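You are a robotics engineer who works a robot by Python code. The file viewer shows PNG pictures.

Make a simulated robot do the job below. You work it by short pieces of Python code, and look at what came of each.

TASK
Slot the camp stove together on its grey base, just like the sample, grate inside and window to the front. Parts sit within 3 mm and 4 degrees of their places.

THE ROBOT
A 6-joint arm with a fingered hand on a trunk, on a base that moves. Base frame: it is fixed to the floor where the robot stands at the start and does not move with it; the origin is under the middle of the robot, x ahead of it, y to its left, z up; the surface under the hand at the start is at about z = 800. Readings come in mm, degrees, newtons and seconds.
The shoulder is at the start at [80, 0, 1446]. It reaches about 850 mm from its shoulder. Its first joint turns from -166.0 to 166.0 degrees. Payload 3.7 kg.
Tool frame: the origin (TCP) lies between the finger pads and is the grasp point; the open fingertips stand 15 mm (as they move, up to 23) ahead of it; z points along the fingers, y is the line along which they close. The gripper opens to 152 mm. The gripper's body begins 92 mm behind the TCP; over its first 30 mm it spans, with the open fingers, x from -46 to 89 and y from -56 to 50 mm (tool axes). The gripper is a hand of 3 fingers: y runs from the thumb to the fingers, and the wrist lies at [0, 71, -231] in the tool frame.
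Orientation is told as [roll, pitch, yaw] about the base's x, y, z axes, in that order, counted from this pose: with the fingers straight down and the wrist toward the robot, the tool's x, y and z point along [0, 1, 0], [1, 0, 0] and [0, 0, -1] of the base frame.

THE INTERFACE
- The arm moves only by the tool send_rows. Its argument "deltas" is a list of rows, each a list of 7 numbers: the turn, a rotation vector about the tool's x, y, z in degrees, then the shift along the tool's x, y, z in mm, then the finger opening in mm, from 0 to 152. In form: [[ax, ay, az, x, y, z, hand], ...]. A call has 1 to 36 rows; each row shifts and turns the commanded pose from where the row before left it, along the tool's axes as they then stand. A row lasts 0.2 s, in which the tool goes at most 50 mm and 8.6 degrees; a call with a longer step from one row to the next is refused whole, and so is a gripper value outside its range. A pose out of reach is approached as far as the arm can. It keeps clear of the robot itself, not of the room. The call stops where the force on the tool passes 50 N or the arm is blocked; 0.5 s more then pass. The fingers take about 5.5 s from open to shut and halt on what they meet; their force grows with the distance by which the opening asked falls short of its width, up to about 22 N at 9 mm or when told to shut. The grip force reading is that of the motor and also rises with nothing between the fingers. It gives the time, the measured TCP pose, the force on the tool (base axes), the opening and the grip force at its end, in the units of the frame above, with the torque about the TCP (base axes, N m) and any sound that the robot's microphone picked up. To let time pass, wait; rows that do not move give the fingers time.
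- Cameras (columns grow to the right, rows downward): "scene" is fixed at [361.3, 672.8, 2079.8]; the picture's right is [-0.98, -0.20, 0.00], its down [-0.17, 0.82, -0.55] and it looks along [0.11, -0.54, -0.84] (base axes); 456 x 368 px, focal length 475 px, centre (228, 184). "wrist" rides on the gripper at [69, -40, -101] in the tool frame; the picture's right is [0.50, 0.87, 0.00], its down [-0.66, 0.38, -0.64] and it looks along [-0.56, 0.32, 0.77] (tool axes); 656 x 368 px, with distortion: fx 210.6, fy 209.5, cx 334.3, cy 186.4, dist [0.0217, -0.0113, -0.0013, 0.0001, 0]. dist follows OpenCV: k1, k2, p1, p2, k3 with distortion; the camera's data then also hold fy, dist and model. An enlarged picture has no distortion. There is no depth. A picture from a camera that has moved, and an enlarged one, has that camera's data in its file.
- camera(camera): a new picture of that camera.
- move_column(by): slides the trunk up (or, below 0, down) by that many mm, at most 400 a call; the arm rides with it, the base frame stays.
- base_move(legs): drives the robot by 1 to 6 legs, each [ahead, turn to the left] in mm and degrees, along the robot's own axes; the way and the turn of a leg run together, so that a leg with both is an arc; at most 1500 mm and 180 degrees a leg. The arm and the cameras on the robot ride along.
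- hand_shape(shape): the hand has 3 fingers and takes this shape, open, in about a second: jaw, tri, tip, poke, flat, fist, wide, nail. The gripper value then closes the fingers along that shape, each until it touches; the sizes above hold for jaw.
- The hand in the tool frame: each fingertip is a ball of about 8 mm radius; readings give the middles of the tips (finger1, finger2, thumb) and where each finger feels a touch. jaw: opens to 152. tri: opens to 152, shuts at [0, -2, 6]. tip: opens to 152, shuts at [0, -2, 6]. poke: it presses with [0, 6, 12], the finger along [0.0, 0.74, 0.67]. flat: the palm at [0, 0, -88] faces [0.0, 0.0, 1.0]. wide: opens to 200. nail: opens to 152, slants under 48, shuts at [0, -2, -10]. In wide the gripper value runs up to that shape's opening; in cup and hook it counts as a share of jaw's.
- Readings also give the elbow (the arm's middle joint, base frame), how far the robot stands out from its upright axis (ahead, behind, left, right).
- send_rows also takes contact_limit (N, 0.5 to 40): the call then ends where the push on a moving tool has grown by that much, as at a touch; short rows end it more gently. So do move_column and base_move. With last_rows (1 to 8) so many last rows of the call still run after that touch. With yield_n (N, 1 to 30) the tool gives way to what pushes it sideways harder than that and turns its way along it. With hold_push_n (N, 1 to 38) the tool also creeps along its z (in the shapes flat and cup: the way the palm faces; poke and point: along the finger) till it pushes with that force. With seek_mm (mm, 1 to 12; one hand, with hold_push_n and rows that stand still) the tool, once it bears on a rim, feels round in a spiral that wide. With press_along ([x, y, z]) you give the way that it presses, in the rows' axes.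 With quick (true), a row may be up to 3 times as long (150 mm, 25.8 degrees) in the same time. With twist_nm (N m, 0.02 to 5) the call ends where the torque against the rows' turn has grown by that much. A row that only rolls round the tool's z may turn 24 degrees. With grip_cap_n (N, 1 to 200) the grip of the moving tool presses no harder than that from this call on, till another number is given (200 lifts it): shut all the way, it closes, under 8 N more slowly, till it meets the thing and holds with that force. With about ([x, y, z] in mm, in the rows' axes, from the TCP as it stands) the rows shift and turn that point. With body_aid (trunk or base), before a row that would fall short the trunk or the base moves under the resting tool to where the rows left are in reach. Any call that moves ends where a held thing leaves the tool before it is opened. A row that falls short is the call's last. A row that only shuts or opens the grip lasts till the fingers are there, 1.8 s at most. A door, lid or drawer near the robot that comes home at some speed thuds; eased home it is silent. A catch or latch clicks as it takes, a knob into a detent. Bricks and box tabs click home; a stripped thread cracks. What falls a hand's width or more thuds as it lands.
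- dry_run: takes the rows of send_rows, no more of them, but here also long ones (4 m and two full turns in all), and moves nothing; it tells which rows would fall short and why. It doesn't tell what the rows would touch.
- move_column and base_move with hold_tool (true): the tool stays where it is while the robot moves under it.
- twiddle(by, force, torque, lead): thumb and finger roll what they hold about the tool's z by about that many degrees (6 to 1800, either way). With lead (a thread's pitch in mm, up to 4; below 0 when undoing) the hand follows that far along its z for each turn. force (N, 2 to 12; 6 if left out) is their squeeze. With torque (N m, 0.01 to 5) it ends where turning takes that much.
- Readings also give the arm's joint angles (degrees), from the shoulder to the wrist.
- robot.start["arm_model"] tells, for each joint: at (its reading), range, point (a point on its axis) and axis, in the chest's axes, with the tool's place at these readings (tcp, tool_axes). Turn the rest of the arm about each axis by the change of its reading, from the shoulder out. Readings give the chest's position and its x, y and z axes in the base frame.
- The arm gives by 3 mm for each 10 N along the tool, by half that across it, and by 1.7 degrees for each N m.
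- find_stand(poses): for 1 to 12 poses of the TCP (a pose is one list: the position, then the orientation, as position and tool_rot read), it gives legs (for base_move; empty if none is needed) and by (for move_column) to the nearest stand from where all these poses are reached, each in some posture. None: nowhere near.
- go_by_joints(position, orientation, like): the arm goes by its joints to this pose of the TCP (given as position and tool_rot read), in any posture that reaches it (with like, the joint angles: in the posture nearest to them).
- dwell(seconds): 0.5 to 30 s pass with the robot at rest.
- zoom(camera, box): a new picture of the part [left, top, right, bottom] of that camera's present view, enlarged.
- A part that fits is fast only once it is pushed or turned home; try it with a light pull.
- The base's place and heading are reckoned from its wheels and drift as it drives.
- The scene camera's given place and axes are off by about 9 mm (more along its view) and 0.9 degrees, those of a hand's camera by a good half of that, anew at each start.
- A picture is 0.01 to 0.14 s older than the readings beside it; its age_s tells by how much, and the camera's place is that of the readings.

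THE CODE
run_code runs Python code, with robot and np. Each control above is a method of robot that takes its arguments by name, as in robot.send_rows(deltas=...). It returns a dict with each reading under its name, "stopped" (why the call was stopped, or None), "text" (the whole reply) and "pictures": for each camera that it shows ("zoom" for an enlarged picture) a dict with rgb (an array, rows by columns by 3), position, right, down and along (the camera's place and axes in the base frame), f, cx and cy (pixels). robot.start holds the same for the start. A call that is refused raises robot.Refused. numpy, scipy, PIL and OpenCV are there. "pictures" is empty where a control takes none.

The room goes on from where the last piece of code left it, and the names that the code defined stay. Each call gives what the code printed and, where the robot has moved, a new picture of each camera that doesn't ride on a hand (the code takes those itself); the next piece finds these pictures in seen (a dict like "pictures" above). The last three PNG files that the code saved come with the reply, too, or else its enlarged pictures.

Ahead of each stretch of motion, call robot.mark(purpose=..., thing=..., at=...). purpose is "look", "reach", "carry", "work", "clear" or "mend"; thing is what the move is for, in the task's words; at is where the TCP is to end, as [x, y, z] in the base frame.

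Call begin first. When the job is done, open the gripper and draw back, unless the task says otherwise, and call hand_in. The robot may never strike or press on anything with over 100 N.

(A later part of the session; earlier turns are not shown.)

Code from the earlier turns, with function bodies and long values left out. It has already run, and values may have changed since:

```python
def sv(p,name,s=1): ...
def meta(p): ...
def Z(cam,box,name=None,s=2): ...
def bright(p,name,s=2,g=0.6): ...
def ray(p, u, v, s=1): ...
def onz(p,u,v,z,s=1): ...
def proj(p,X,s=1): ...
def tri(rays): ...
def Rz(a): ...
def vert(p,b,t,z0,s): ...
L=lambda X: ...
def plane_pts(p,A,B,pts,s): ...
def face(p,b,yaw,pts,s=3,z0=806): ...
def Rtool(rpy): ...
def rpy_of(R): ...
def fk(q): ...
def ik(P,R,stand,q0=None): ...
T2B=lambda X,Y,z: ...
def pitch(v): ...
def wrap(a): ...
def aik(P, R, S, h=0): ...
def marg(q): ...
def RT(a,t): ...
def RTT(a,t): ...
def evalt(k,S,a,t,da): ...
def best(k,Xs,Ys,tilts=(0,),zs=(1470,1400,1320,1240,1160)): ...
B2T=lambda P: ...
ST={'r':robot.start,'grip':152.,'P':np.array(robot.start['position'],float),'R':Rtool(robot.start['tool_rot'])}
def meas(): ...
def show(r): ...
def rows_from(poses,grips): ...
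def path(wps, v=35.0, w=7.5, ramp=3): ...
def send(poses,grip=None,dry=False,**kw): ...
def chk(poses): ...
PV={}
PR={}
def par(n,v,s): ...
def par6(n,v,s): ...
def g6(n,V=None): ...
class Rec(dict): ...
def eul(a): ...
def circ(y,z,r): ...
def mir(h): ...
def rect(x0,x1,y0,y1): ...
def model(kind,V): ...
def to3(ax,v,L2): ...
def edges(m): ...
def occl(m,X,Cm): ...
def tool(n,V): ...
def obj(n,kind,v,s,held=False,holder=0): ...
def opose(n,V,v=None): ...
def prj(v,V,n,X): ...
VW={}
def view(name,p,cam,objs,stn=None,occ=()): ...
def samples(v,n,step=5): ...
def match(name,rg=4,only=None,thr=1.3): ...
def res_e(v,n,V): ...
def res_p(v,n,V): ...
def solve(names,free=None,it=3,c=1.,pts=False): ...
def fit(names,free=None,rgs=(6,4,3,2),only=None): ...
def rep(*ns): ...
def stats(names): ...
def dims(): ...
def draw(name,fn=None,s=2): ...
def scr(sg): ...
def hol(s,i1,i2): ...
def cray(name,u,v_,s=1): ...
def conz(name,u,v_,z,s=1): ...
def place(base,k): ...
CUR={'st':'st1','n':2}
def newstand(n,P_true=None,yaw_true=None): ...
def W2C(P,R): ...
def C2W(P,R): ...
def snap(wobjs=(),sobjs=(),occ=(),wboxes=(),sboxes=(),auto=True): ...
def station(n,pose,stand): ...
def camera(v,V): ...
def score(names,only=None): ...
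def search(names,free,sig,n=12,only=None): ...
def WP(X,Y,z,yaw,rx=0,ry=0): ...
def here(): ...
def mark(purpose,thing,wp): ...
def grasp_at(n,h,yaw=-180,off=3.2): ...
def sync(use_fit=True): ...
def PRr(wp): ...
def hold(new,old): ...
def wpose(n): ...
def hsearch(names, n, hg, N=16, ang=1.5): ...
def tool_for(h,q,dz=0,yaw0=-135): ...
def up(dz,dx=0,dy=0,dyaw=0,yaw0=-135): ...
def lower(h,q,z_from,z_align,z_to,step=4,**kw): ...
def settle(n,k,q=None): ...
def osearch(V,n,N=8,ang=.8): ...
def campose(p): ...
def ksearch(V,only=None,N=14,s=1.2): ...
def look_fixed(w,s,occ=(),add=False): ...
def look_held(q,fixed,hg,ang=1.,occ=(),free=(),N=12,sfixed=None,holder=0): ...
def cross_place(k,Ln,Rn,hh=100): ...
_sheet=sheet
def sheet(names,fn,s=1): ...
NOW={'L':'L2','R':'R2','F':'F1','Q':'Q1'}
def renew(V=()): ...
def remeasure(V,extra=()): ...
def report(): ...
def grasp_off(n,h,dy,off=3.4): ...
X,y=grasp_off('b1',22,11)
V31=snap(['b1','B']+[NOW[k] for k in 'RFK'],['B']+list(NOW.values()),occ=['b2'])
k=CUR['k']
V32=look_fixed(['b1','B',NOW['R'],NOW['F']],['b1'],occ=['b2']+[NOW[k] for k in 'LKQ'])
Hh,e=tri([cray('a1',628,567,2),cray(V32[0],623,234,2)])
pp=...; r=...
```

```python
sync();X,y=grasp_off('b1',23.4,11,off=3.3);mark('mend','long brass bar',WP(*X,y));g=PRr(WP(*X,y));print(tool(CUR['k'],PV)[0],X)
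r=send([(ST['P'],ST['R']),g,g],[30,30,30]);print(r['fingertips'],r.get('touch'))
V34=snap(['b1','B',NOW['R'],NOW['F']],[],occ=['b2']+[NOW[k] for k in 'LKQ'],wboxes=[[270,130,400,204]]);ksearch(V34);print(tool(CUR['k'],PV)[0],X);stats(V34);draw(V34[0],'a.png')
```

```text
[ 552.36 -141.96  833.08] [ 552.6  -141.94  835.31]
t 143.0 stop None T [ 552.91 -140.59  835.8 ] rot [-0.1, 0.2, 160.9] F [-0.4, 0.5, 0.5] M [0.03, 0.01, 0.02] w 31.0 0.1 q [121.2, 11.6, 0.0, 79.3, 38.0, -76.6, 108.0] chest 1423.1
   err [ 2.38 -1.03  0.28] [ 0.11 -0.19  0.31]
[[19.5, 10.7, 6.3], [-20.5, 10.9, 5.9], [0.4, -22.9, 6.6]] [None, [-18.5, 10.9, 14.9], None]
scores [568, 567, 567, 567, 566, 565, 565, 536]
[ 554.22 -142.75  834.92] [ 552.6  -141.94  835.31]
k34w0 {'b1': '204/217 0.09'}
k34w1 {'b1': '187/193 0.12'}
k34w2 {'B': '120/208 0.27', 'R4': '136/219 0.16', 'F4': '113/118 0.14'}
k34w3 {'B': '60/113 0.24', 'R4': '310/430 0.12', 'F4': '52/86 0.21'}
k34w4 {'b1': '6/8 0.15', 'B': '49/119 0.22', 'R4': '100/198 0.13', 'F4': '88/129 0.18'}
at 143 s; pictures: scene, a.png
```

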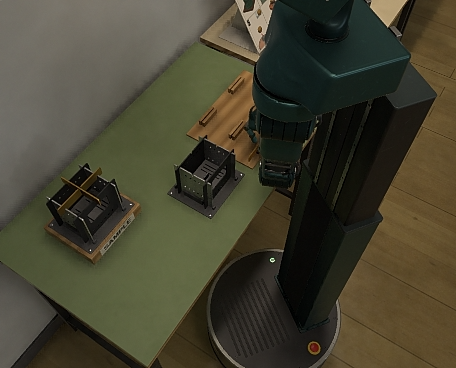

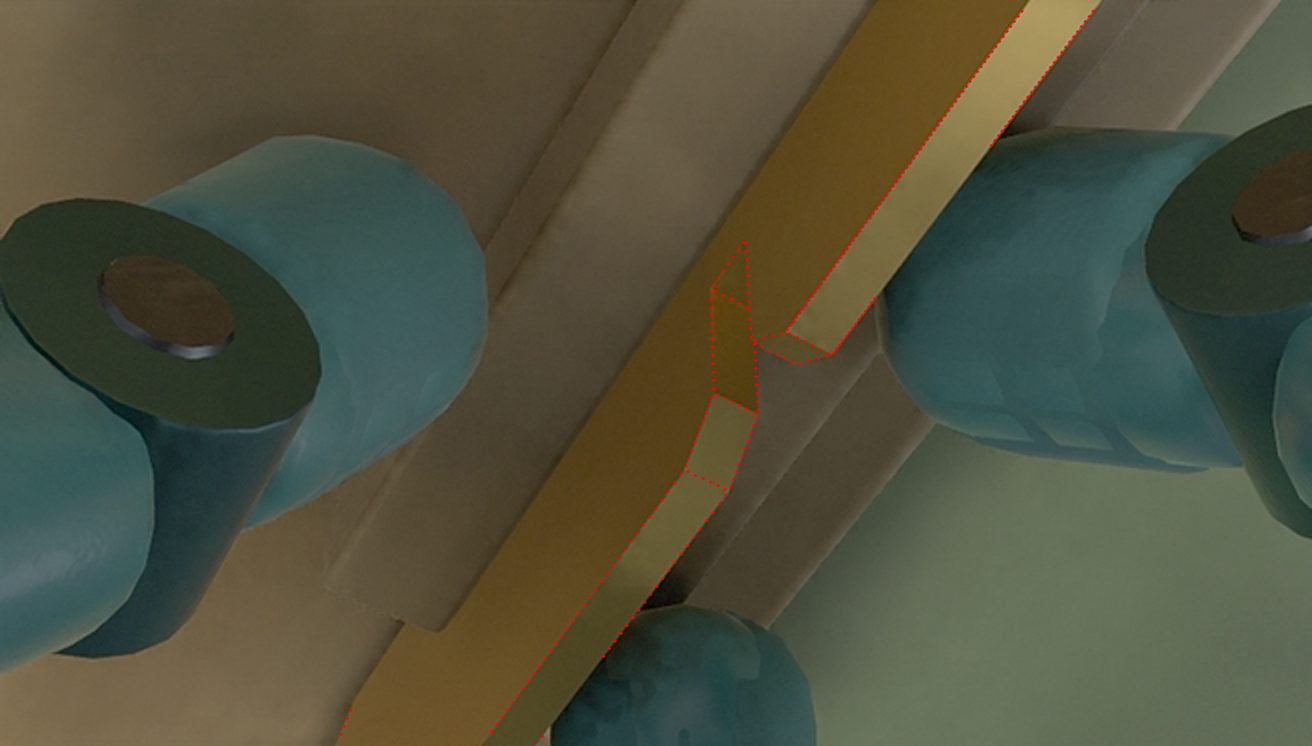

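```python
sync();g=PRr(WP(X[0]+.3,X[1],836.2,y));r=send([g,g],30);print(r['fingertips'],r.get('touch'))
if not any(r.get('touch') or []):
    r=send([g],0);print(r['fingertips'],r.get('touch'))
    CUR['h']='b1';V35=look_held(g6('b1'),['B',NOW['R'],NOW['F']],24,occ=[NOW[k] for k in 'LKQ'],sfixed=[],holder=12,N=16,ang=2)
    bright(Z('wrist',[280,145,390,207]),'a.png')
```

```text
t 143.6 stop None T [ 551.57 -139.61  836.2 ] rot [0.0, 0.3, 160.5] F [-0.9, -0.9, 0.2] M [0.0, 0.0, -0.01] w 31.1 0.0 q [121.4, 11.3, 0.0, 80.1, 37.8, -76.8, 108.6] chest 1423.1
   err [ 0.74 -0.05 -0.21] [ 0.02 -0.29 -0.09]
[[19.5, 12.4, 6.6], [-20.3, 11.7, 5.8], [0.4, -22.9, 6.6]] None
t 145.5 stop None T [ 551.27 -139.4   835.7 ] rot [-0.1, 0.2, 160.5] F [-0.7, 0.5, -0.3] M [-0.01, 0.05, 0.02] w 4.0 22.3 q [121.4, 11.3, 0.0, 80.0, 37.8, -76.8, 108.5] chest 1423.1
   err [ 0.45  0.16 -0.71] [ 0.11 -0.19 -0.09]
[[6.5, 3.1, 4.9], [-4.9, 2.0, 5.2], [0.0, -11.1, 5.9]] [None, None, [-0.2, -5.5, 4.3]]
scores [280, 279, 279, 279, 278, 278, 278, 278]
hscores [89, 41, 40, 40, 39, 39, 39, 38]
h21 [  -3.42   11.2   -29.91   -0.6     2.4  -179.89] +- [0.14 0.21 0.37 0.29 0.22 0.09]
k35 [-0.88 -0.28  0.79  0.02 -0.01 -0.01] +- [0.13 0.09 0.18 0.06 0.02 0.05]
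k35w0 {'h21': '161/168 0.13'}
k35w1 {'B': '152/233 0.29', 'R4': '149/222 0.15'}
k35w2 {'B': '80/124 0.30', 'R4': '304/422 0.12'}
k35w3 {'R4': '21/114 0.32'}
k35s0 {'h21': '58/97 0.08'}
held - place [ 0.16 -0.24  0.75 -0.44  2.    0.02]
at 146 s; pictures: scene, b.png, a.png
```

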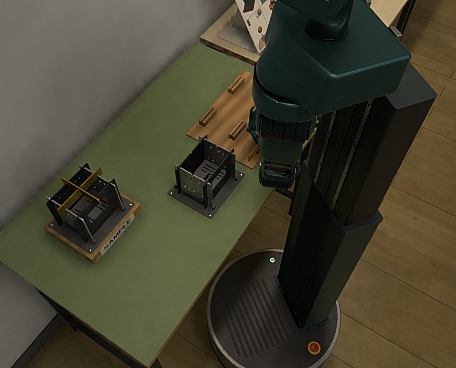

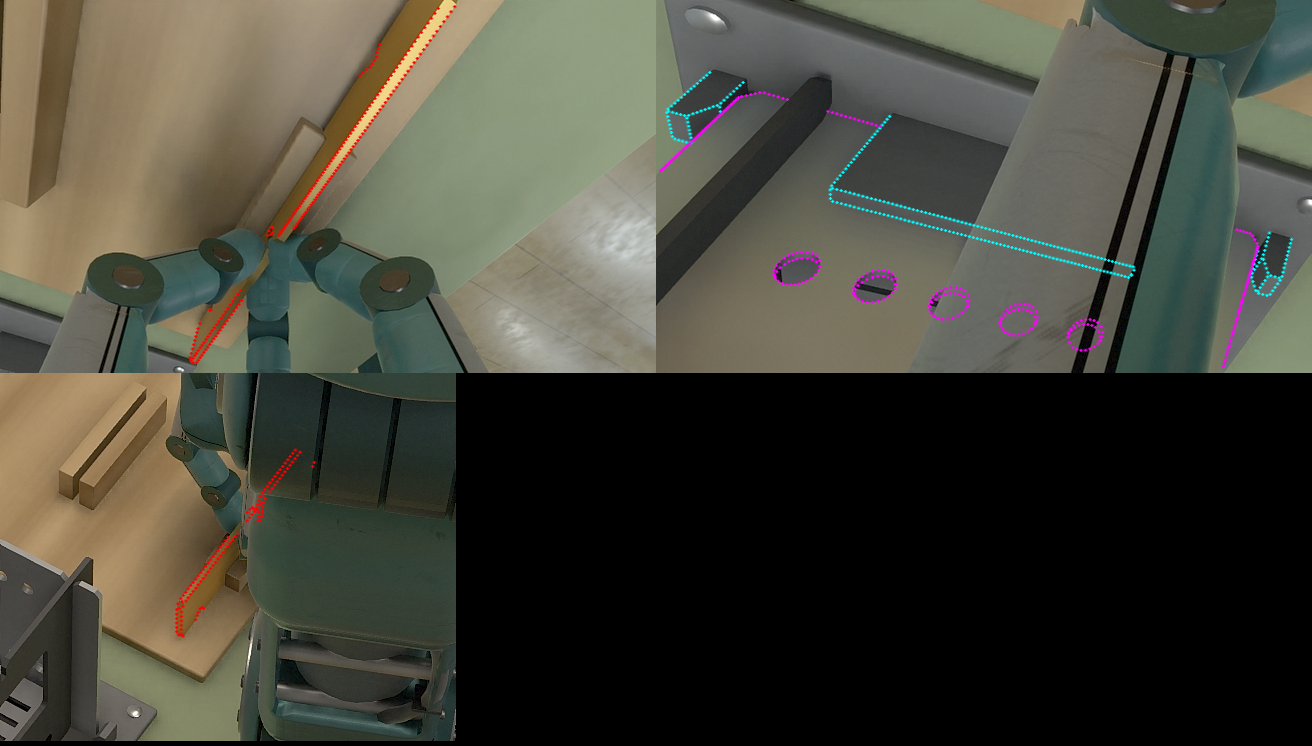

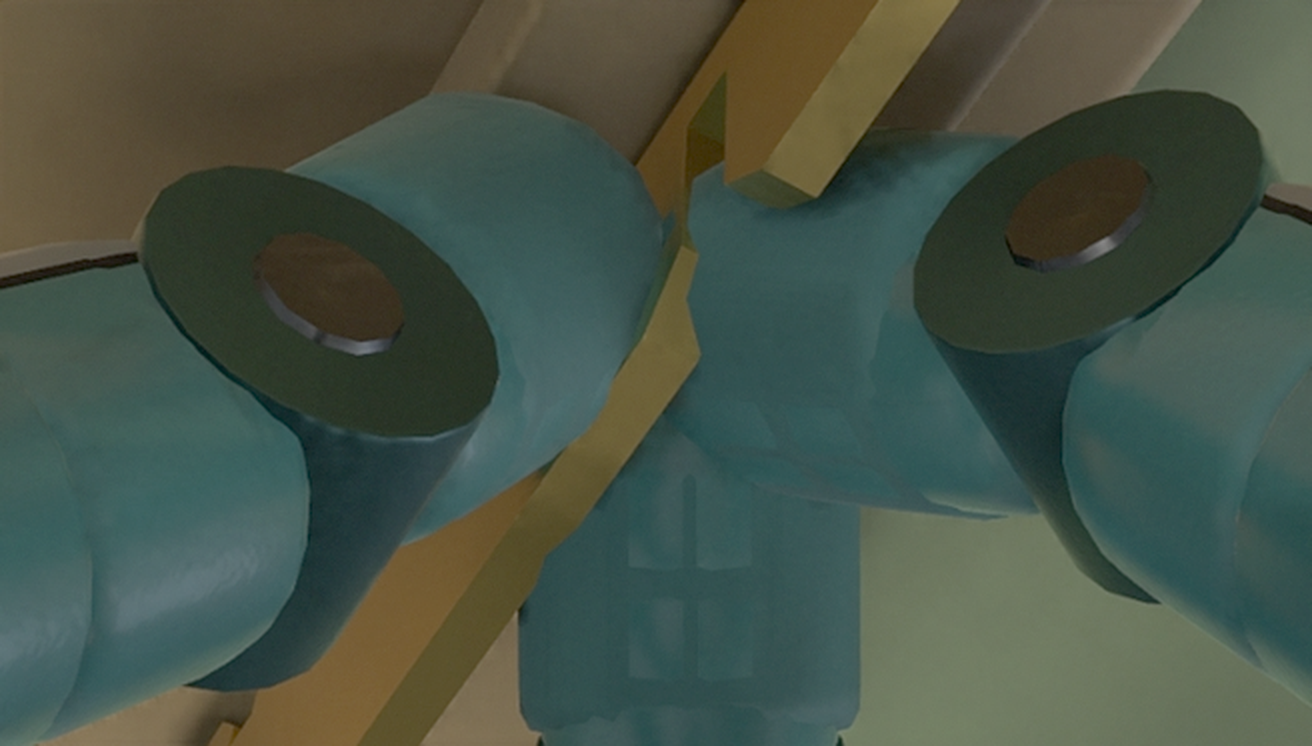

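```python
sync();q=cross_place('U',NOW['L'],NOW['R'],125);h=CUR['h'];print(q-place('B','U'))
mark('carry','long brass bar',tool_for(h,q))
end=WP(q[0]-3.4,q[1]+11,q[2]+30+28,q[5]-180)
pp=path([up(24),WP(575,-115,955,q[5]-180),WP(595,-50,986,q[5]-180),end],v=26,ramp=4);chk(pp)
d=robot.dry_run(deltas=rows_from(pp,[0]*len(pp)))['text'];print(d)
if 'every row is in reach' in d:
    r=send(pp,0);print(r['fingertips'],r.get('touch'))
    V36=look_held(q,['B']+[NOW[k] for k in 'RLFK'],24,ang=3,occ=[NOW['Q']],N=30)
```

```text
[ 0.84 -0.3   0.    0.    0.   -0.03]
[ 550.39 -139.68  842.65] [121.5   11.15   0.    81.71  37.61 -78.04 109.44 504.71]
[ 554.55 -135.21  897.48] [120.56  10.94   0.    93.93  36.36 -87.11 117.44 466.45]
[ 575.34 -106.58  961.36] [115.31  11.05   0.   108.18  34.56 -96.03 129.64 415.54]
[592.86 -40.88 986.19] [106.11   6.09   0.   120.89  30.86 -98.37 140.39 365.1 ]
[607.06  31.63 984.12] [ 93.47  -0.42   0.   128.36  24.22 -94.58 149.78 333.6 ]
[614.45  86.08 976.91] [ 81.95  -4.79   0.   131.3   17.55 -89.97 157.84 320.85]
[615.1   92.08 975.69] [ 80.57  -5.24   0.   131.46  16.73 -89.36 158.82 320.18]
every row is in reach
fingertips at the last pose, as now bent (base frame): [[604.0, -139.0, 971.0], [608.0, -129.0, 971.0], [620.0, -138.0, 970.0]]
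t 149.4 stop None T [617.15  93.05 975.9 ] rot [-0.3, -0.5, 160.5] F [-0.1, -0.4, -0.5] M [-0.04, 0.03, 0.0] w 3.5 21.9 q [80.1, -4.7, 0.0, 131.0, 16.5, -89.7, 159.3] chest 1423.1
   err [2.05 0.96 0.21] [ 0.3   0.51 -0.03]
[[6.5, 3.1, 4.9], [-4.9, 2.0, 5.2], [-0.1, -10.3, 5.3]] [None, None, [-0.2, -6.1, 5.4]]
scores [1418, 1390, 1381, 1023, 948, 841, 768, 742]
hscores [525, 524, 524, 524, 524, 524, 523, 523]
h22 [  -3.51   11.21  -29.9    -0.71    2.03 -180.17] +- [0.02 0.03 0.06 0.06 0.04 0.02]
k36 [-1.   -0.28  0.45 -0.22 -0.15 -0.07] +- [0.02 0.02 0.02 0.01 0.01 0.01]
k36w0 {'h22': '198/209 0.16', 'B': '45/51 0.17', 'R4': '150/177 0.36', 'L4': '68/83 0.15', 'F4': '177/185 0.16', 'K4': '197/245 0.25'}
k36w1 {'h22': '223/240 0.17', 'B': '83/89 0.52', 'R4': '219/258 0.28', 'L4': '49/60 0.12', 'F4': '171/177 0.16', 'K4': '311/356 0.32'}
k36w2 {'h22': '221/229 0.18', 'B': '94/95 0.65', 'R4': '361/394 0.29', 'F4': '150/159 0.12', 'K4': '10/11 0.66'}
k36w3 {'h22': '206/214 0.14', 'B': '22/26 0.46', 'L4': '168/194 0.14', 'F4': '161/175 0.20', 'K4': '121/146 0.11'}
k36w4 {'h22': '193/211 0.17', 'B': '10/13 0.18', 'R4': '109/122 0.38', 'L4': '34/58 0.13', 'F4': '248/260 0.13', 'K4': '158/210 0.37'}
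k36w5 {'h22': '194/204 0.17', 'B': '47/68 0.30', 'R4': '158/183 0.32', 'L4': '90/113 0.12', 'F4': '163/173 0.15', 'K4': '249/311 0.28'}
k36s0 {'h22': '76/109 0.09', 'B': '54/61 0.29', 'R4': '82/109 0.13', 'L4': '229/244 0.10', 'F4': '267/293 0.06', 'K4': '184/210 0.08'}
k36s1 {'h22': '71/87 0.11', 'B': '136/149 0.24', 'R4': '50/82 0.09', 'L4': '255/292 0.10', 'F4': '331/369 0.06', 'K4': '161/184 0.08'}
k36s2 {'h22': '70/89 0.09', 'B': '122/137 0.24', 'R4': '61/91 0.12', 'L4': '230/252 0.10', 'F4': '331/369 0.06', 'K4': '106/121 0.08'}
held - place [ 1.08  0.53 28.72 -0.63  2.39 -0.27]
at 149 s; pictures: scene, b.png
```

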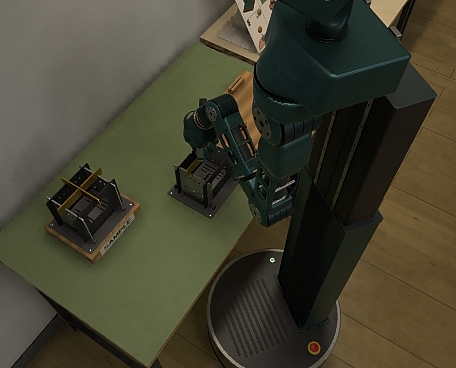

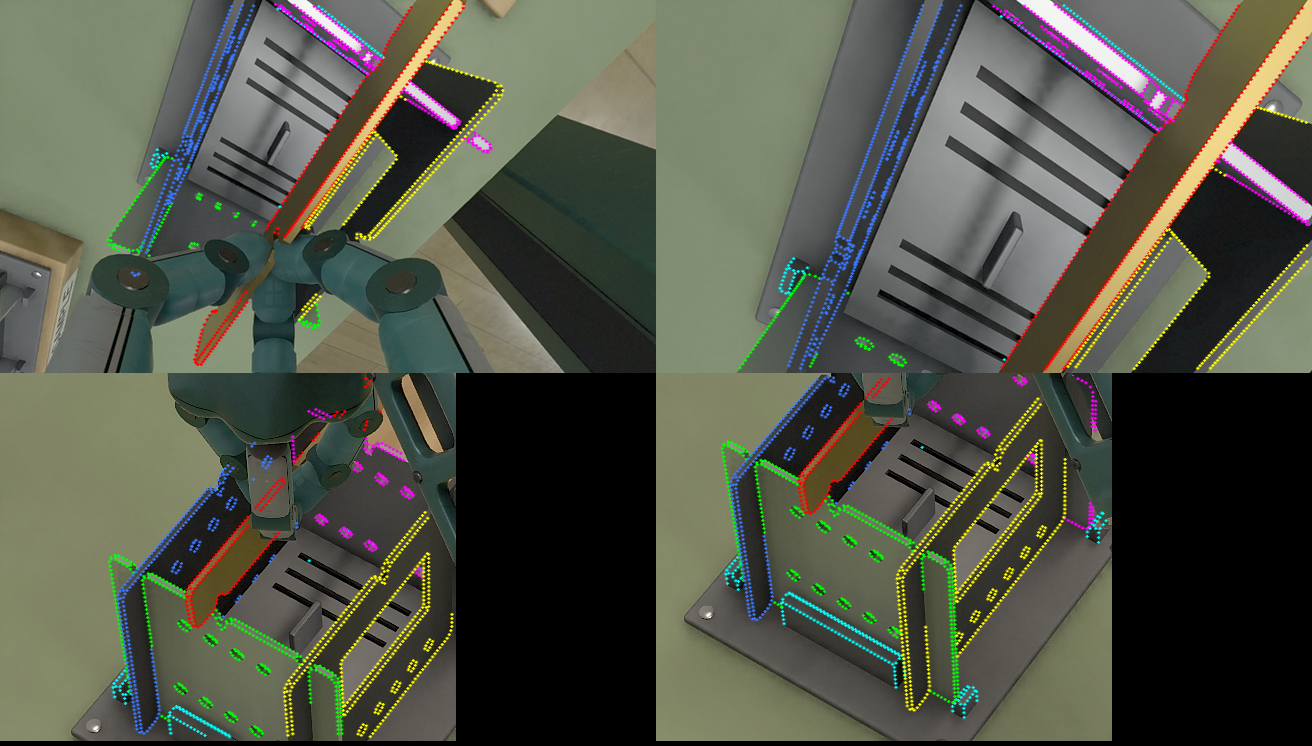

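```python
r=lower(CUR['h'],q+[-.3,-.2,0,0,0,0],28.7,18,-1.5,step=3,contact_limit=4.5)
V37=look_held(place('B','U'),['B']+[NOW[k] for k in 'RLFK'],24,ang=1,occ=[NOW['Q']],N=12)
```

```text
t 151.9 stop None T [614.88  90.57 947.5 ] rot [-0.6, 2.1, 160.5] F [0.1, 1.0, 2.4] M [0.04, 0.03, 0.01] w 3.5 21.9 q [82.2, -8.6, 0.0, 127.1, 19.2, -80.8, 155.5] chest 1424.0
   err [ 1.4  -1.06  1.42] [-0.09 -0.06 -0.18]
scores [1212, 1137, 1130, 936, 759, 750, 738, 716]
hscores [556, 556, 555, 555, 555, 555, 555, 554]
h23 [  -3.53   11.3   -29.76   -0.59    2.11 -179.92] +- [0.03 0.06 0.09 0.08 0.05 0.03]
k37 [-0.47  0.67  0.05 -0.15  0.04 -0.06] +- [0.01 0.01 0.02 0.01 0.01 0.01]
k37w0 {'h23': '189/201 0.17', 'B': '29/49 0.39', 'R4': '176/201 0.34', 'L4': '72/81 0.21', 'F4': '186/195 0.17', 'K4': '207/254 0.11'}
k37w1 {'h23': '245/256 0.17', 'B': '73/77 0.79', 'R4': '232/243 0.30', 'L4': '52/63 0.12', 'F4': '157/165 0.11', 'K4': '333/364 0.16'}
k37w2 {'h23': '225/233 0.16', 'B': '68/71 0.89', 'R4': '338/374 0.32', 'F4': '191/203 0.25', 'K4': '40/42 0.52'}
k37w3 {'h23': '188/200 0.12', 'B': '19/25 0.54', 'L4': '146/168 0.17', 'F4': '121/126 0.17', 'K4': '95/122 0.12'}
k37w4 {'h23': '194/208 0.17', 'B': '9/10 0.33', 'R4': '113/127 0.38', 'L4': '46/56 0.28', 'F4': '236/245 0.13', 'K4': '174/201 0.13'}
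k37w5 {'h23': '190/203 0.18', 'B': '60/65 0.62', 'R4': '162/179 0.33', 'L4': '56/71 0.21', 'F4': '126/133 0.08', 'K4': '287/322 0.10'}
k37s0 {'h23': '78/115 0.11', 'B': '95/103 0.31', 'R4': '56/75 0.27', 'L4': '247/261 0.39', 'F4': '318/347 0.07', 'K4': '150/173 0.11'}
k37s1 {'h23': '66/94 0.10', 'B': '138/148 0.22', 'R4': '38/51 0.17', 'L4': '261/284 0.40', 'F4': '331/371 0.08', 'K4': '131/149 0.08'}
k37s2 {'h23': '69/100 0.09', 'B': '124/132 0.23', 'R4': '43/58 0.22', 'L4': '219/240 0.37', 'F4': '339/373 0.07', 'K4': '77/94 0.06'}
k37s3 {'h23': '75/108 0.09', 'B': '100/110 0.32', 'R4': '25/33 0.16', 'L4': '254/271 0.40', 'F4': '180/202 0.06', 'K4': '152/172 0.10'}
held - place [ 1.44 -1.15  0.16 -0.14  0.06 -0.01]
at 152 s; pictures: scene, b.png
```

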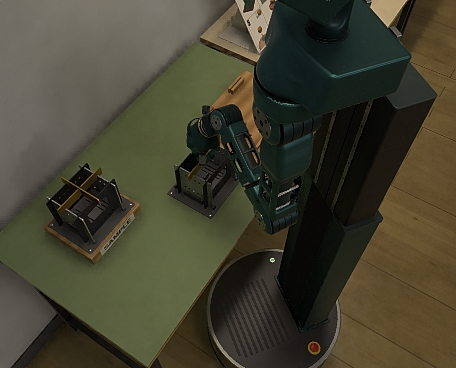

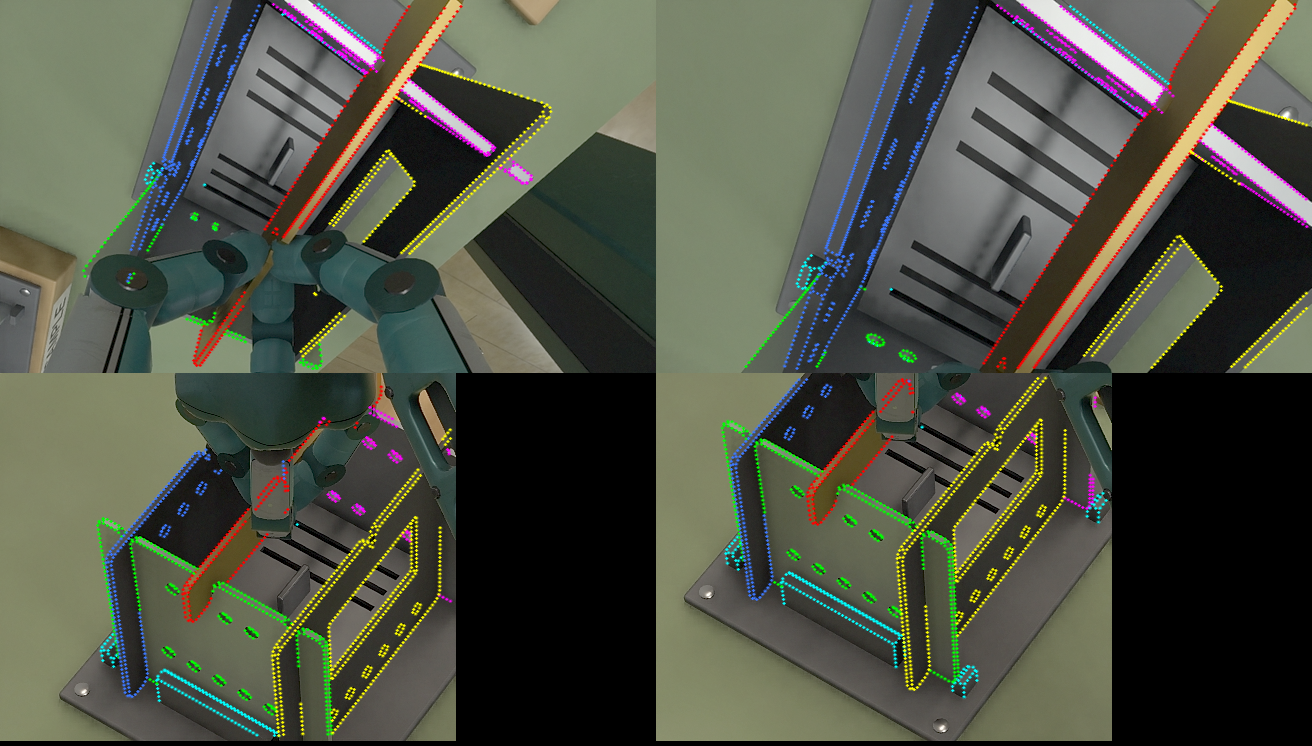

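```python
qu=wpose(CUR['h']);sync();robot.mark(purpose='clear',thing='long brass bar',at=[float(v) for v in ST['P']+[0,0,40]])
g=PRr(up(.5,-1.0,.9));r=send([g,g,g],[0,0,16]);print(r['fingertips'],r.get('touch'))
settle('U1','U',qu+[-.7,.6,0,0,0,0]);NOW['U']='U1';renew()
V38=snap(['B']+list(NOW.values()),['B']+list(NOW.values()));remeasure(V38);print(tool(CUR['k'],PV)[0]-place('B','U')[:3])
fz=Z('wrist',[270,130,400,204]);bright(fz,'a.png');fs=Z('scene',[165,130,235,186]);bright(fs,'b.png',2)
```

```text
t 153.7 stop None T [614.83  93.23 948.3 ] rot [-0.5, 1.9, 160.6] F [0.4, 0.6, -0.3] M [-0.02, 0.01, 0.03] w 15.2 0.1 q [82.0, -8.8, 0.0, 127.3, 19.0, -80.8, 155.6] chest 1424.3
   err [1.41 1.09 0.25] [0.04 0.16 0.15]
[[14.6, 8.5, 6.4], [-14.3, 8.3, 5.8], [-0.4, -15.7, 5.6]] None
scores [575, 575, 574, 573, 572, 572]
scores [85, 85, 84, 83, 83, 82]
scores [601, 600, 600, 600, 600, 600]
scores [285, 283, 283, 282, 281, 279]
scores [233, 233, 233, 232, 71, 68]
scores [179, 177, 177, 177, 176, 176]
scores [3133, 3121, 3110, 3096, 3092, 3092, 3064, 3042]
k38w0 {'B': '40/47 0.51', 'L5': '31/39 0.07', 'R5': '196/204 0.34', 'F5': '127/132 0.07', 'Q5': '786/794 0.24', 'K5': '344/376 0.20', 'U5': '234/245 0.18'}
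k38w1 {'B': '19/23 0.22', 'L5': '135/152 0.07', 'F5': '142/145 0.08', 'Q5': '303/310 0.21', 'K5': '106/129 0.37', 'U5': '242/252 0.10'}
k38w2 {'B': '31/33 0.28', 'R5': '322/344 0.39', 'F5': '175/184 0.07', 'Q5': '590/596 0.25', 'K5': '6/18 0.81', 'U5': '226/234 0.16'}
k38w3 {'L5': '50/59 0.07', 'R5': '111/122 0.37', 'F5': '232/239 0.10', 'Q5': '488/497 0.23', 'K5': '173/206 0.19', 'U5': '227/239 0.17'}
k38w4 {'B': '40/47 0.50', 'L5': '40/46 0.08', 'R5': '231/241 0.36', 'F5': '164/170 0.06', 'Q5': '753/767 0.23', 'K5': '336/371 0.23', 'U5': '242/249 0.17'}
k38w5 {'B': '38/42 0.53', 'L5': '45/58 0.07', 'R5': '127/133 0.28', 'F5': '77/82 0.09', 'Q5': '682/693 0.25', 'K5': '319/353 0.22', 'U5': '211/222 0.18'}
k38w6 {'B': '9/29 0.19', 'L5': '65/74 0.10', 'R5': '152/178 0.36', 'F5': '191/197 0.09', 'Q5': '459/468 0.24', 'K5': '199/256 0.18', 'U5': '218/230 0.18'}
k38s0 {'B': '135/145 0.22', 'L5': '263/290 0.11', 'R5': '31/43 0.57', 'F5': '323/363 0.07', 'Q5': '201/216 0.25', 'K5': '125/148 0.17', 'U5': '69/99 0.08'}
k38s1 {'B': '121/130 0.21', 'L5': '220/246 0.10', 'R5': '37/51 0.50', 'F5': '327/363 0.07', 'Q5': '201/217 0.25', 'K5': '74/91 0.15', 'U5': '72/101 0.09'}
k38s2 {'B': '103/109 0.25', 'L5': '259/278 0.10', 'R5': '13/15 0.56', 'F5': '168/189 0.07', 'Q5': '166/178 0.25', 'K5': '153/169 0.16', 'U5': '82/123 0.10'}
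k38s3 {'B': '98/108 0.28', 'L5': '253/273 0.11', 'R5': '33/49 0.44', 'F5': '320/345 0.06', 'Q5': '201/217 0.26', 'K5': '151/169 0.17', 'U5': '86/124 0.09'}
L5 [ 0.71 -0.16  0.45 -0.02  0.01 -0.11] centre off [ 0.69 -0.15  0.45]
R5 [ 0.53  0.63  0.72  0.02 -0.34 -0.05] centre off [0.56 0.25 0.72]
F5 [-0.04 -0.3   0.51 -0.06  0.09 -0.03] centre off [ 0.05 -0.24  0.51]
Q5 [-0.35 -0.38  1.58  0.02 -0.13 -0.28] centre off [-0.35 -0.38  1.58]
K5 [ 0.58 -0.27  0.24  0.1  -0.11 -0.02] centre off [ 0.45 -0.38  0.24]
U5 [ 0.68 -0.25  0.52 -0.05  0.08 -0.27] centre off [ 0.7  -0.24  0.52]
[-4.05 10.59 30.15]
at 154 s; pictures: scene, a.png, b.png
```

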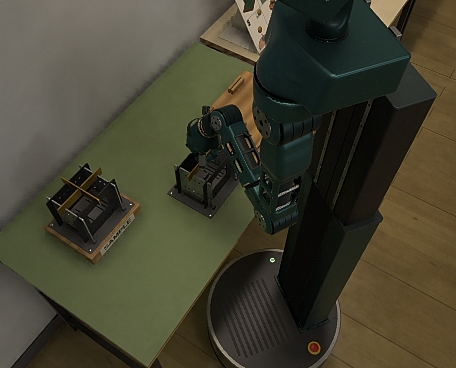

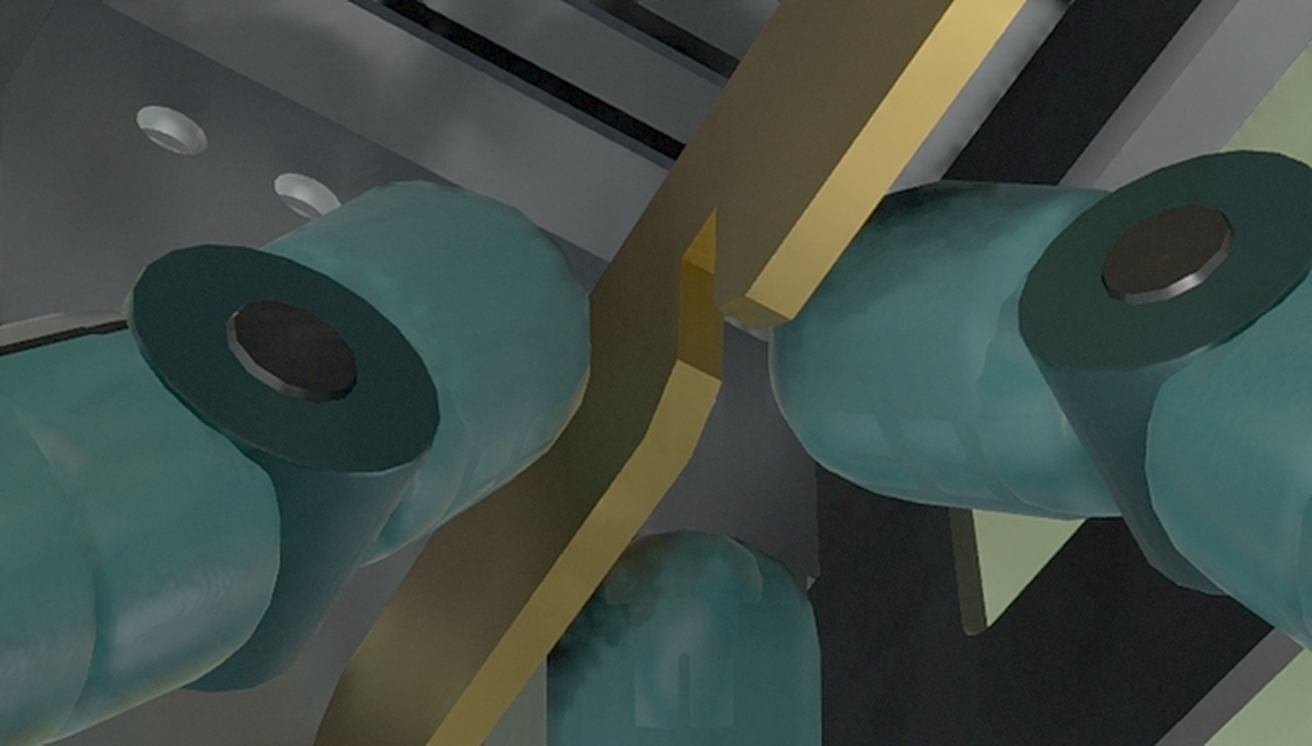

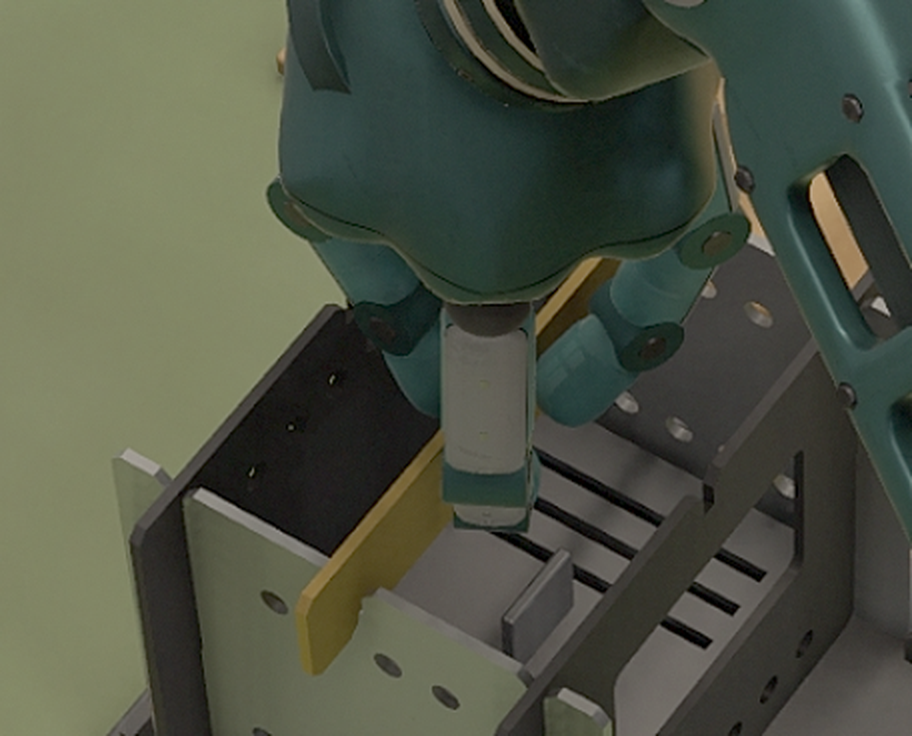

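```python
view('fz',fz,CUR['k'],[]);Pt,Rt=tool(CUR['k'],PV)
def tpl(u,v,x): o,d=cray('fz',u,v,2);o=Rt.T@(o-Pt);d=Rt.T@d;return o+d*(x-o[0])/d[0]
print('pin',tpl(290,347,10),'rim',tpl(130,300,9.5),tpl(440,420,9.5),'back silhouette',tpl(270,243,6),tpl(385,183,6),tpl(590,330,0))
r=ST['r'];hd=r['robot x, y, heading'][2];qv=place('B','V')
for D in (-220,-260,-300):
    print(D,B2T(np.array(r['chest position'])+Rz(hd)@[D,0,0]))
    for s in (32,-32):
        X,y=grasp_off('b2',24,s)
        for n,wp in [('pick',WP(*X,y)),('hi',WP(qv[0]-s,qv[1]-3.4,990,-90)),('lo',WP(qv[0]-s,qv[1]-3.4,947,-90))]:
            S=np.array(r['chest position'])+Rz(hd)@[80+D,0,0];print('  ',s,n,aik(*PRr(wp),S,hd))
```

```text
pin [ 10.   -28.74 -13.69] rim [  9.5  -36.56 -14.84] [  9.5  -20.41 -13.43] back silhouette [  6.   -30.24   0.61] [  6.   -24.55  12.19] [ 0.   -7.46 17.08]
-220 [ 160.73  -57.1  1424.3 ]
   32 pick [103.98  22.19   0.    63.48  33.92 -62.   120.03 551.34]
   32 hi [  55.79   18.34    0.    103.79   45.04 -114.77  111.19  431.9 ]
   32 lo [  55.8    15.86    0.     97.66   42.67 -108.55  104.77  453.75]
   -32 pick [108.99  35.3    0.    40.26  39.03 -56.8  108.43 590.97]
   -32 hi [  55.62   28.42    0.     86.85   43.05 -109.73  106.16  489.27]
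   -32 lo [  55.62   26.64    0.     80.34   41.38 -103.58  100.35  508.66]
-260 [ 138.07  -90.07 1424.3 ]
   32 pick [ 98.58  20.55   0.    66.12  31.46 -59.92 125.84 545.4 ]
   32 hi [  51.11   22.      0.     97.86   43.17 -110.34  112.6   453.07]
   32 lo [  51.11   19.75    0.     91.67   41.41 -104.09  106.66  473.94]
   -32 pick [104.27  31.73   0.    46.98  36.41 -56.47 115.1  581.89]
   -32 hi [  51.58   32.49    0.     79.53   41.6  -104.83  106.73  510.96]
   -32 lo [ 51.58  31.06   0.    72.63  40.47 -98.54 101.15 529.56]
-300 [ 115.42 -123.03 1424.3 ]
   32 pick [ 93.01  19.72   0.    67.43  28.69 -57.55 131.75 542.36]
   32 hi [  46.96   26.15    0.     90.83   41.44 -105.76  113.4   476.66]
   32 lo [ 46.97  24.19   0.    84.47  40.22 -99.46 107.83 496.54]
   -32 pick [ 99.34  29.49   0.    51.04  33.89 -55.16 121.16 575.45]
   -32 hi [ 47.95  37.29   0.    70.56  40.33 -99.45 106.58 534.77]
   -32 lo [ 47.95  36.36   0.    62.92  39.73 -92.88 101.03 552.57]
at 154 s; pictures: none, as the robot has not moved
```

```python
sync();X,y=grasp_off('b2',24.2,31,off=3.3)
pp=path([up(22),WP(620,75,992,y)],v=18,ramp=2);r=send(pp,[16 if p[2]<965 else 32 for p,_ in pp])
mark('reach','short brass bar',WP(*X,y))
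r=robot.base_move(legs=[[-280,0]]);ST['r']=r;show(r);print(r['robot x, y, heading']);newstand('st4')
V39=snap(['b2','B']+[NOW[k] for k in 'RFKU'],[],occ=[NOW[k] for k in 'LQ']);k=CUR['k']
search(V39,{'st4',k},{'st4':[3,3,0,0,0,.5]},24);rep(k,'st4');stats(V39);_sheet(V39[:4],'b.png',1)
```

```text
t 154.8 stop None T [614.22  79.18 990.4 ] rot [-0.3, 0.3, 161.0] F [-0.5, 0.7, 0.0] M [0.0, -0.05, 0.03] w 30.7 0.1 q [84.0, -3.1, 0.0, 132.7, 19.4, -93.2, 157.1] chest 1424.3
   err [-0.25  0.74 -1.78] [ 0.32 -0.29  0.44]
t 156.8 stop None T [ 462.76 -147.67  990.9 ] rot [0.1, -0.2, 160.5] F [-0.1, -0.6, -0.6] M [0.01, 0.03, -0.01] w 30.7 0.0 q [83.8, -3.0, 0.0, 132.6, 19.0, -93.6, 157.2] chest 1424.4
[92.8, -141.7, 34.2]
scores [1424, 1178, 1158, 511, 490, 438, 433, 425]
k39 [ 0.    0.01 -0.6   0.14  0.01  0.  ] +- [0.55 0.55 0.3  0.04 0.04 0.12]
st4 [ 5.71  3.2  -0.18  0.03 -0.01 -0.95] +- [0.72 0.66 0.27 0.04 0.04 0.12]
k39w0 {'B': '73/248 0.63', 'R5': '162/207 0.36', 'F5': '104/137 0.24', 'K5': '125/137 1.02', 'U5': '18/19 0.42'}
k39w1 {'B': '118/140 1.57', 'R5': '389/525 0.32', 'F5': '105/206 0.37', 'K5': '314/336 0.35', 'U5': '108/114 0.13'}
k39w2 {'B': '49/63 1.49', 'R5': '222/335 0.17', 'F5': '99/256 0.35', 'K5': '65/83 0.26', 'U5': '178/193 0.12'}
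k39w3 {'B': '85/94 1.38', 'R5': '321/434 0.22', 'F5': '91/211 0.37', 'K5': '265/299 0.29', 'U5': '137/146 0.14'}
k39w4 {'R5': '166/246 0.13', 'F5': '64/242 0.64', 'K5': '184/204 0.37', 'U5': '219/233 0.12'}
at 157 s; pictures: scene, b.png
```

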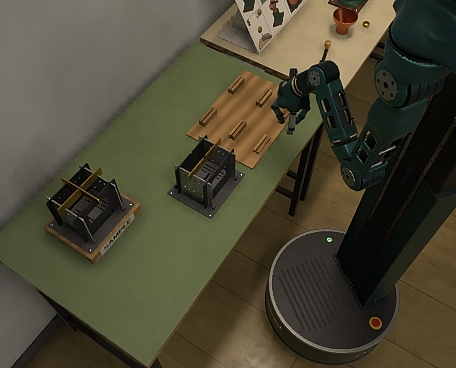

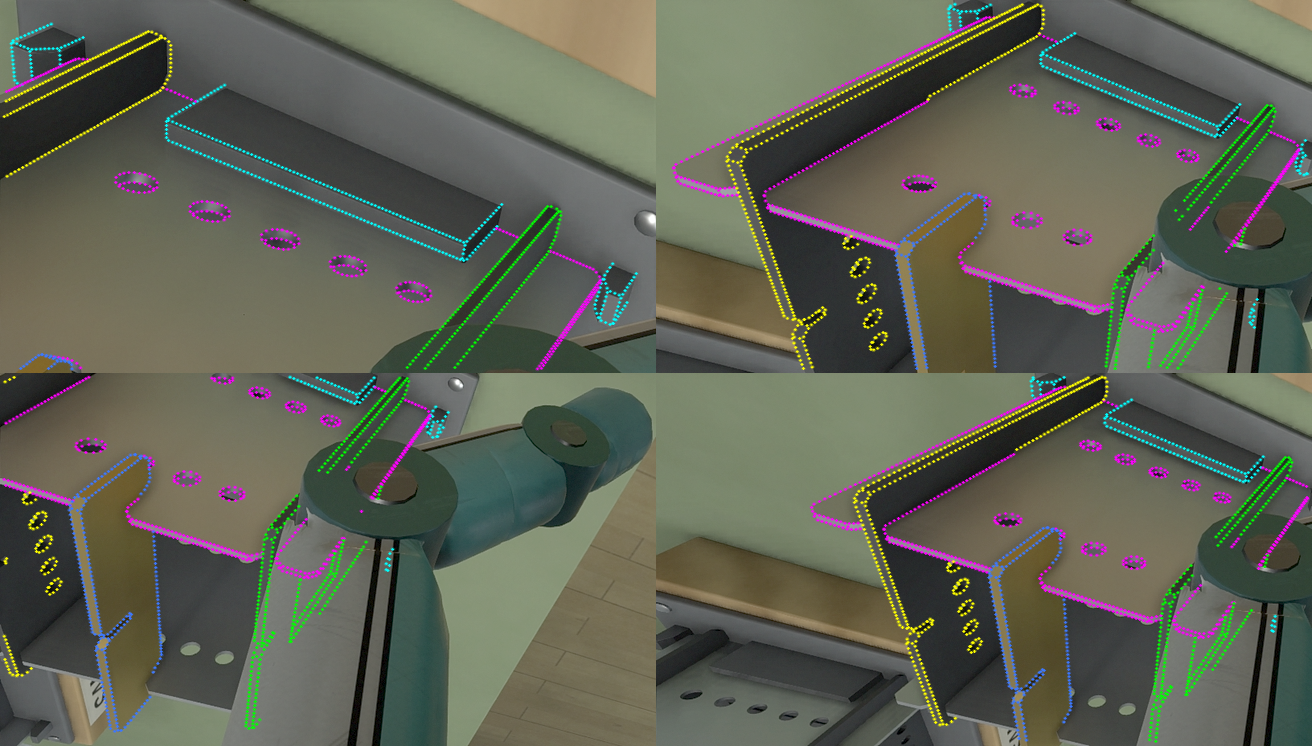

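```python
def seatprior():
    for k,n in NOW.items():
        z=place('B',k)[2]+(1. if k=='Q' else .1);PR[n+'.2']=(z,.15);PR[n+'.3']=(0,.1)
k39=CUR['k'];renew(V39);seatprior()
Vs=snap([],['B']+list(NOW.values()),sboxes=[[163,140,249,220],[168,140,244,201]],auto=False);CUR['k']=k39
fit(Vs,set(NOW.values()),(4,3,2));fit(Vs+V39[1:3],{k39,'st4',*NOW.values()},(4,3,2,2));stats(Vs+V39[1:3]);report()
sync();pp=path([WP(520,-255,935,y),WP(X[0],X[1],X[2]+19,y)],v=32);send(pp+[PRr(WP(*X,y))],dry=True)
r=send(pp,32)
V41=look_fixed(['b2','B',NOW['R'],NOW['F'],NOW['K']],['b2'],occ=[NOW[k] for k in 'LUQ']);print(tool(CUR['k'],PV)[0],X)
```

```text
k40s0 {'B': '106/116 0.27', 'L6': '178/229 0.10', 'R6': '145/170 0.13', 'F6': '276/301 0.06', 'Q6': '175/180 0.21', 'K6': '136/177 0.07', 'U6': '140/145 0.11'}
k40s1 {'B': '110/120 0.24', 'L6': '223/264 0.10', 'R6': '177/226 0.10', 'F6': '346/372 0.06', 'Q6': '231/236 0.20', 'K6': '207/240 0.07', 'U6': '179/184 0.09'}
k39w1 {'B': '123/139 0.16', 'R6': '391/522 0.11', 'F6': '105/205 0.13', 'K6': '311/335 0.09', 'U6': '110/114 0.13'}
k39w2 {'B': '54/66 0.16', 'R6': '226/334 0.12', 'F6': '104/259 0.15', 'K6': '64/84 0.11', 'U6': '178/192 0.11'}
L6 [ 0.81 -0.35  0.1   0.01  0.03 -0.09] centre off [ 0.82 -0.32  0.1 ]
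R6 [ 0.78 -0.29  0.17  0.03 -0.   -0.05] centre off [ 0.81 -0.29  0.17]
F6 [ 0.08 -0.41  0.13 -0.    0.11  0.  ] centre off [ 0.2  -0.4   0.13]
Q6 [-0.07 -0.64  1.    0.02  0.01 -0.28] centre off [-0.07 -0.64  1.  ]
K6 [ 1.38 -0.88  0.05 -0.05 -0.4   0.02] centre off [ 0.92 -0.83  0.05]
U6 [ 0.91 -0.41  0.1  -0.02  0.   -0.25] centre off [ 0.91 -0.4   0.1 ]
11 every row is in reach
fingertips at the last pose, as now bent (base frame): [[387.0, -504.0, 831.0], [401.0, -464.0, 831.0], [428.0, -496.0, 831.0]]
t 159.3 stop None T [ 554.63 -311.1   855.5 ] rot [-0.2, -0.1, 160.5] F [0.0, 0.5, -0.7] M [-0.02, 0.02, 0.0] w 30.7 0.1 q [97.5, 20.3, 0.0, 70.8, 30.0, -63.5, 129.2] chest 1425.4
   err [-0.78 -0.76  0.08] [ 0.22  0.09 -0.13]
scores [380, 380, 362, 349, 337, 310, 302, 285]
k41w0 {'b2': '197/198 0.14'}
k41w1 {'B': '53/214 0.26', 'R6': '89/224 0.07', 'K6': '209/236 0.10'}
k41w2 {'B': '28/125 0.18', 'R6': '155/315 0.08', 'K6': '200/234 0.14'}
k41w3 {'R6': '5/197 1.78'}
k41w4 {'B': '32/124 0.33', 'R6': '151/287 0.09', 'K6': '196/228 0.15'}
k41s0 {}
k41 [ 0.56 -0.92 -0.85 -0.06  0.02  0.05] +- [0.11 0.19 0.34 0.05 0.02 0.02]
[ 554.25 -308.61  854.34] [ 554.5  -306.93  836.11]
at 159 s; pictures: scene, b.png
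```

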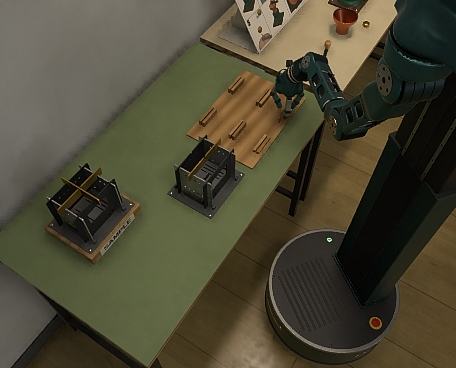

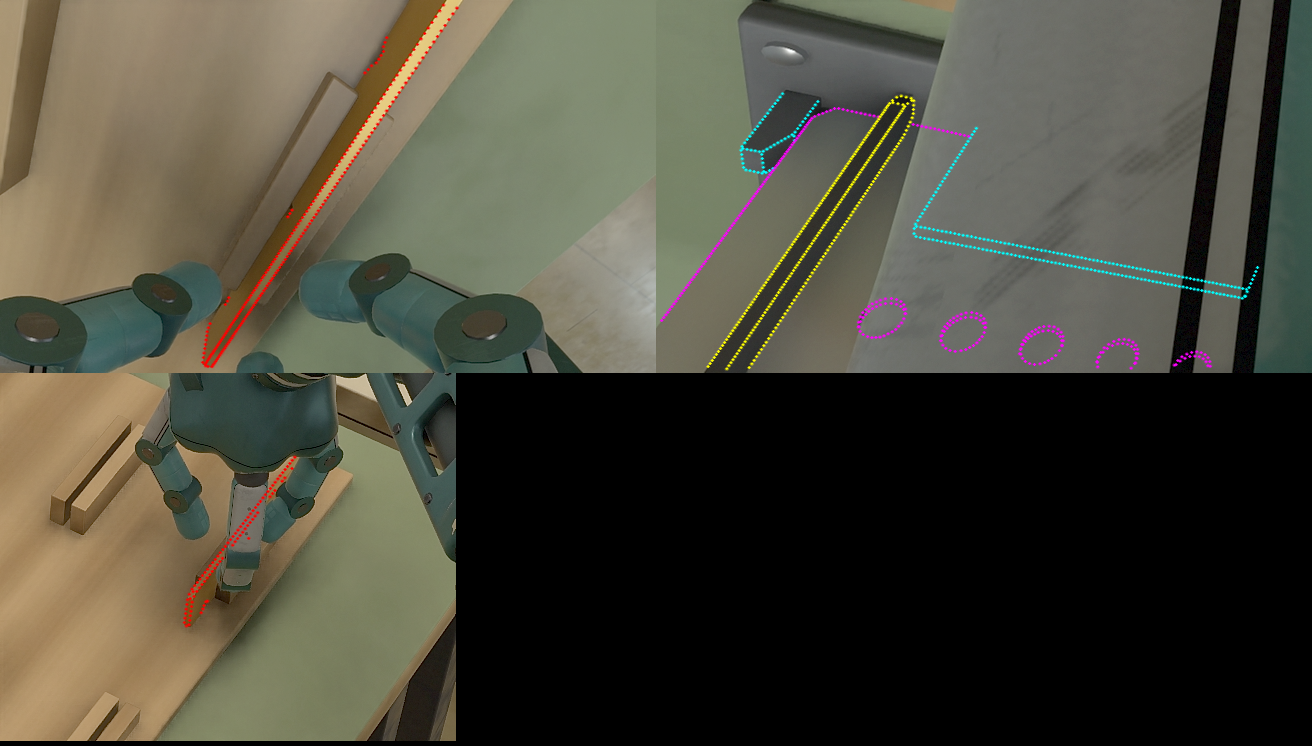

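```python
sync();pp=path([WP(X[0],X[1],X[2]+11,y),WP(*X,y)],v=8,ramp=2)
r=send(pp,28);print(r['fingertips'],r.get('touch'))
V42=look_fixed(['b2',NOW['R'],NOW['K']],[],occ=['B']+[NOW[k] for k in 'LUQF']);e=tool(CUR['k'],PV)[0]-X;print(e)
if not any(r.get('touch') or []) and -.9<e[2]<.7 and abs(e[0])<1.5 and abs(e[1])<1.5:
    r=send(pp[-1:],0);print(r['fingertips'],r.get('touch'))
    CUR['h']='b2';V43=look_held(g6('b2'),[NOW['R'],NOW['K']],24,occ=['B']+[NOW[k] for k in 'LUQF'],sfixed=[],holder=12,N=20,ang=1.5)
    bright(Z('wrist',[280,145,390,207]),'a.png')
```

```text
t 160.4 stop None T [ 555.15 -308.01  836.6 ] rot [-0.2, -0.1, 160.6] F [0.2, 0.1, 0.6] M [-0.02, 0.0, 0.04] w 28.0 0.1 q [97.1, 20.5, 0.0, 66.4, 30.9, -59.7, 127.1] chest 1425.4
   err [-0.25  2.34  0.18] [ 0.22  0.09 -0.03]
[[19.4, 10.7, 6.1], [-18.9, 10.7, 6.1], [0.6, -23.3, 6.8]] None
scores [263, 262, 262, 262, 260, 260, 258, 254]
k42w0 {'b2': '196/201 0.12'}
k42w1 {'R6': '143/287 0.08', 'K6': '220/256 0.08'}
k42w2 {'R6': '137/239 0.07', 'K6': '216/253 0.11'}
k42 [ 0.65 -1.22 -0.05 -0.07 -0.03 -0.05] +- [0.07 0.11 0.19 0.03 0.04 0.01]
[0.42 1.11 0.13]
t 162.2 stop None T [ 554.84 -308.02  836.3 ] rot [-0.2, -0.1, 160.5] F [0.3, 0.6, 0.1] M [0.01, 0.0, 0.02] w 3.9 22.0 q [97.1, 20.4, 0.0, 66.4, 31.0, -59.7, 127.1] chest 1425.4
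   err [-0.56  2.32 -0.12] [ 0.22  0.09 -0.13]
[[5.8, 3.2, 4.7], [-6.1, 3.7, 4.6], [0.0, -10.0, 6.0]] [[4.2, 0.2, 5.6], [-4.1, -0.2, 6.3], [0.4, -4.7, 6.6]]
scores [215, 215, 214, 214, 214, 214, 214, 214]
hscores [69, 69, 68, 67, 67, 67, 67, 67]
h24 [  -3.42   31.9   -29.17    0.01    2.51 -179.82] +- [0.18 0.29 0.48 0.41 0.25 0.14]
k43 [ 0.31 -0.69 -0.01 -0.09 -0.03 -0.06] +- [0.21 0.34 0.39 0.07 0.04 0.04]
k43w0 {'h24': '157/160 0.11'}
k43w1 {'R6': '153/290 0.12', 'K6': '214/257 0.10'}
k43w2 {'R6': '154/239 0.09', 'K6': '212/255 0.17'}
k43s0 {'h24': '30/55 0.06'}
held - place [-0.2   0.79  1.12  0.13  2.5   0.  ]
at 162 s; pictures: scene, b.png, a.png
```

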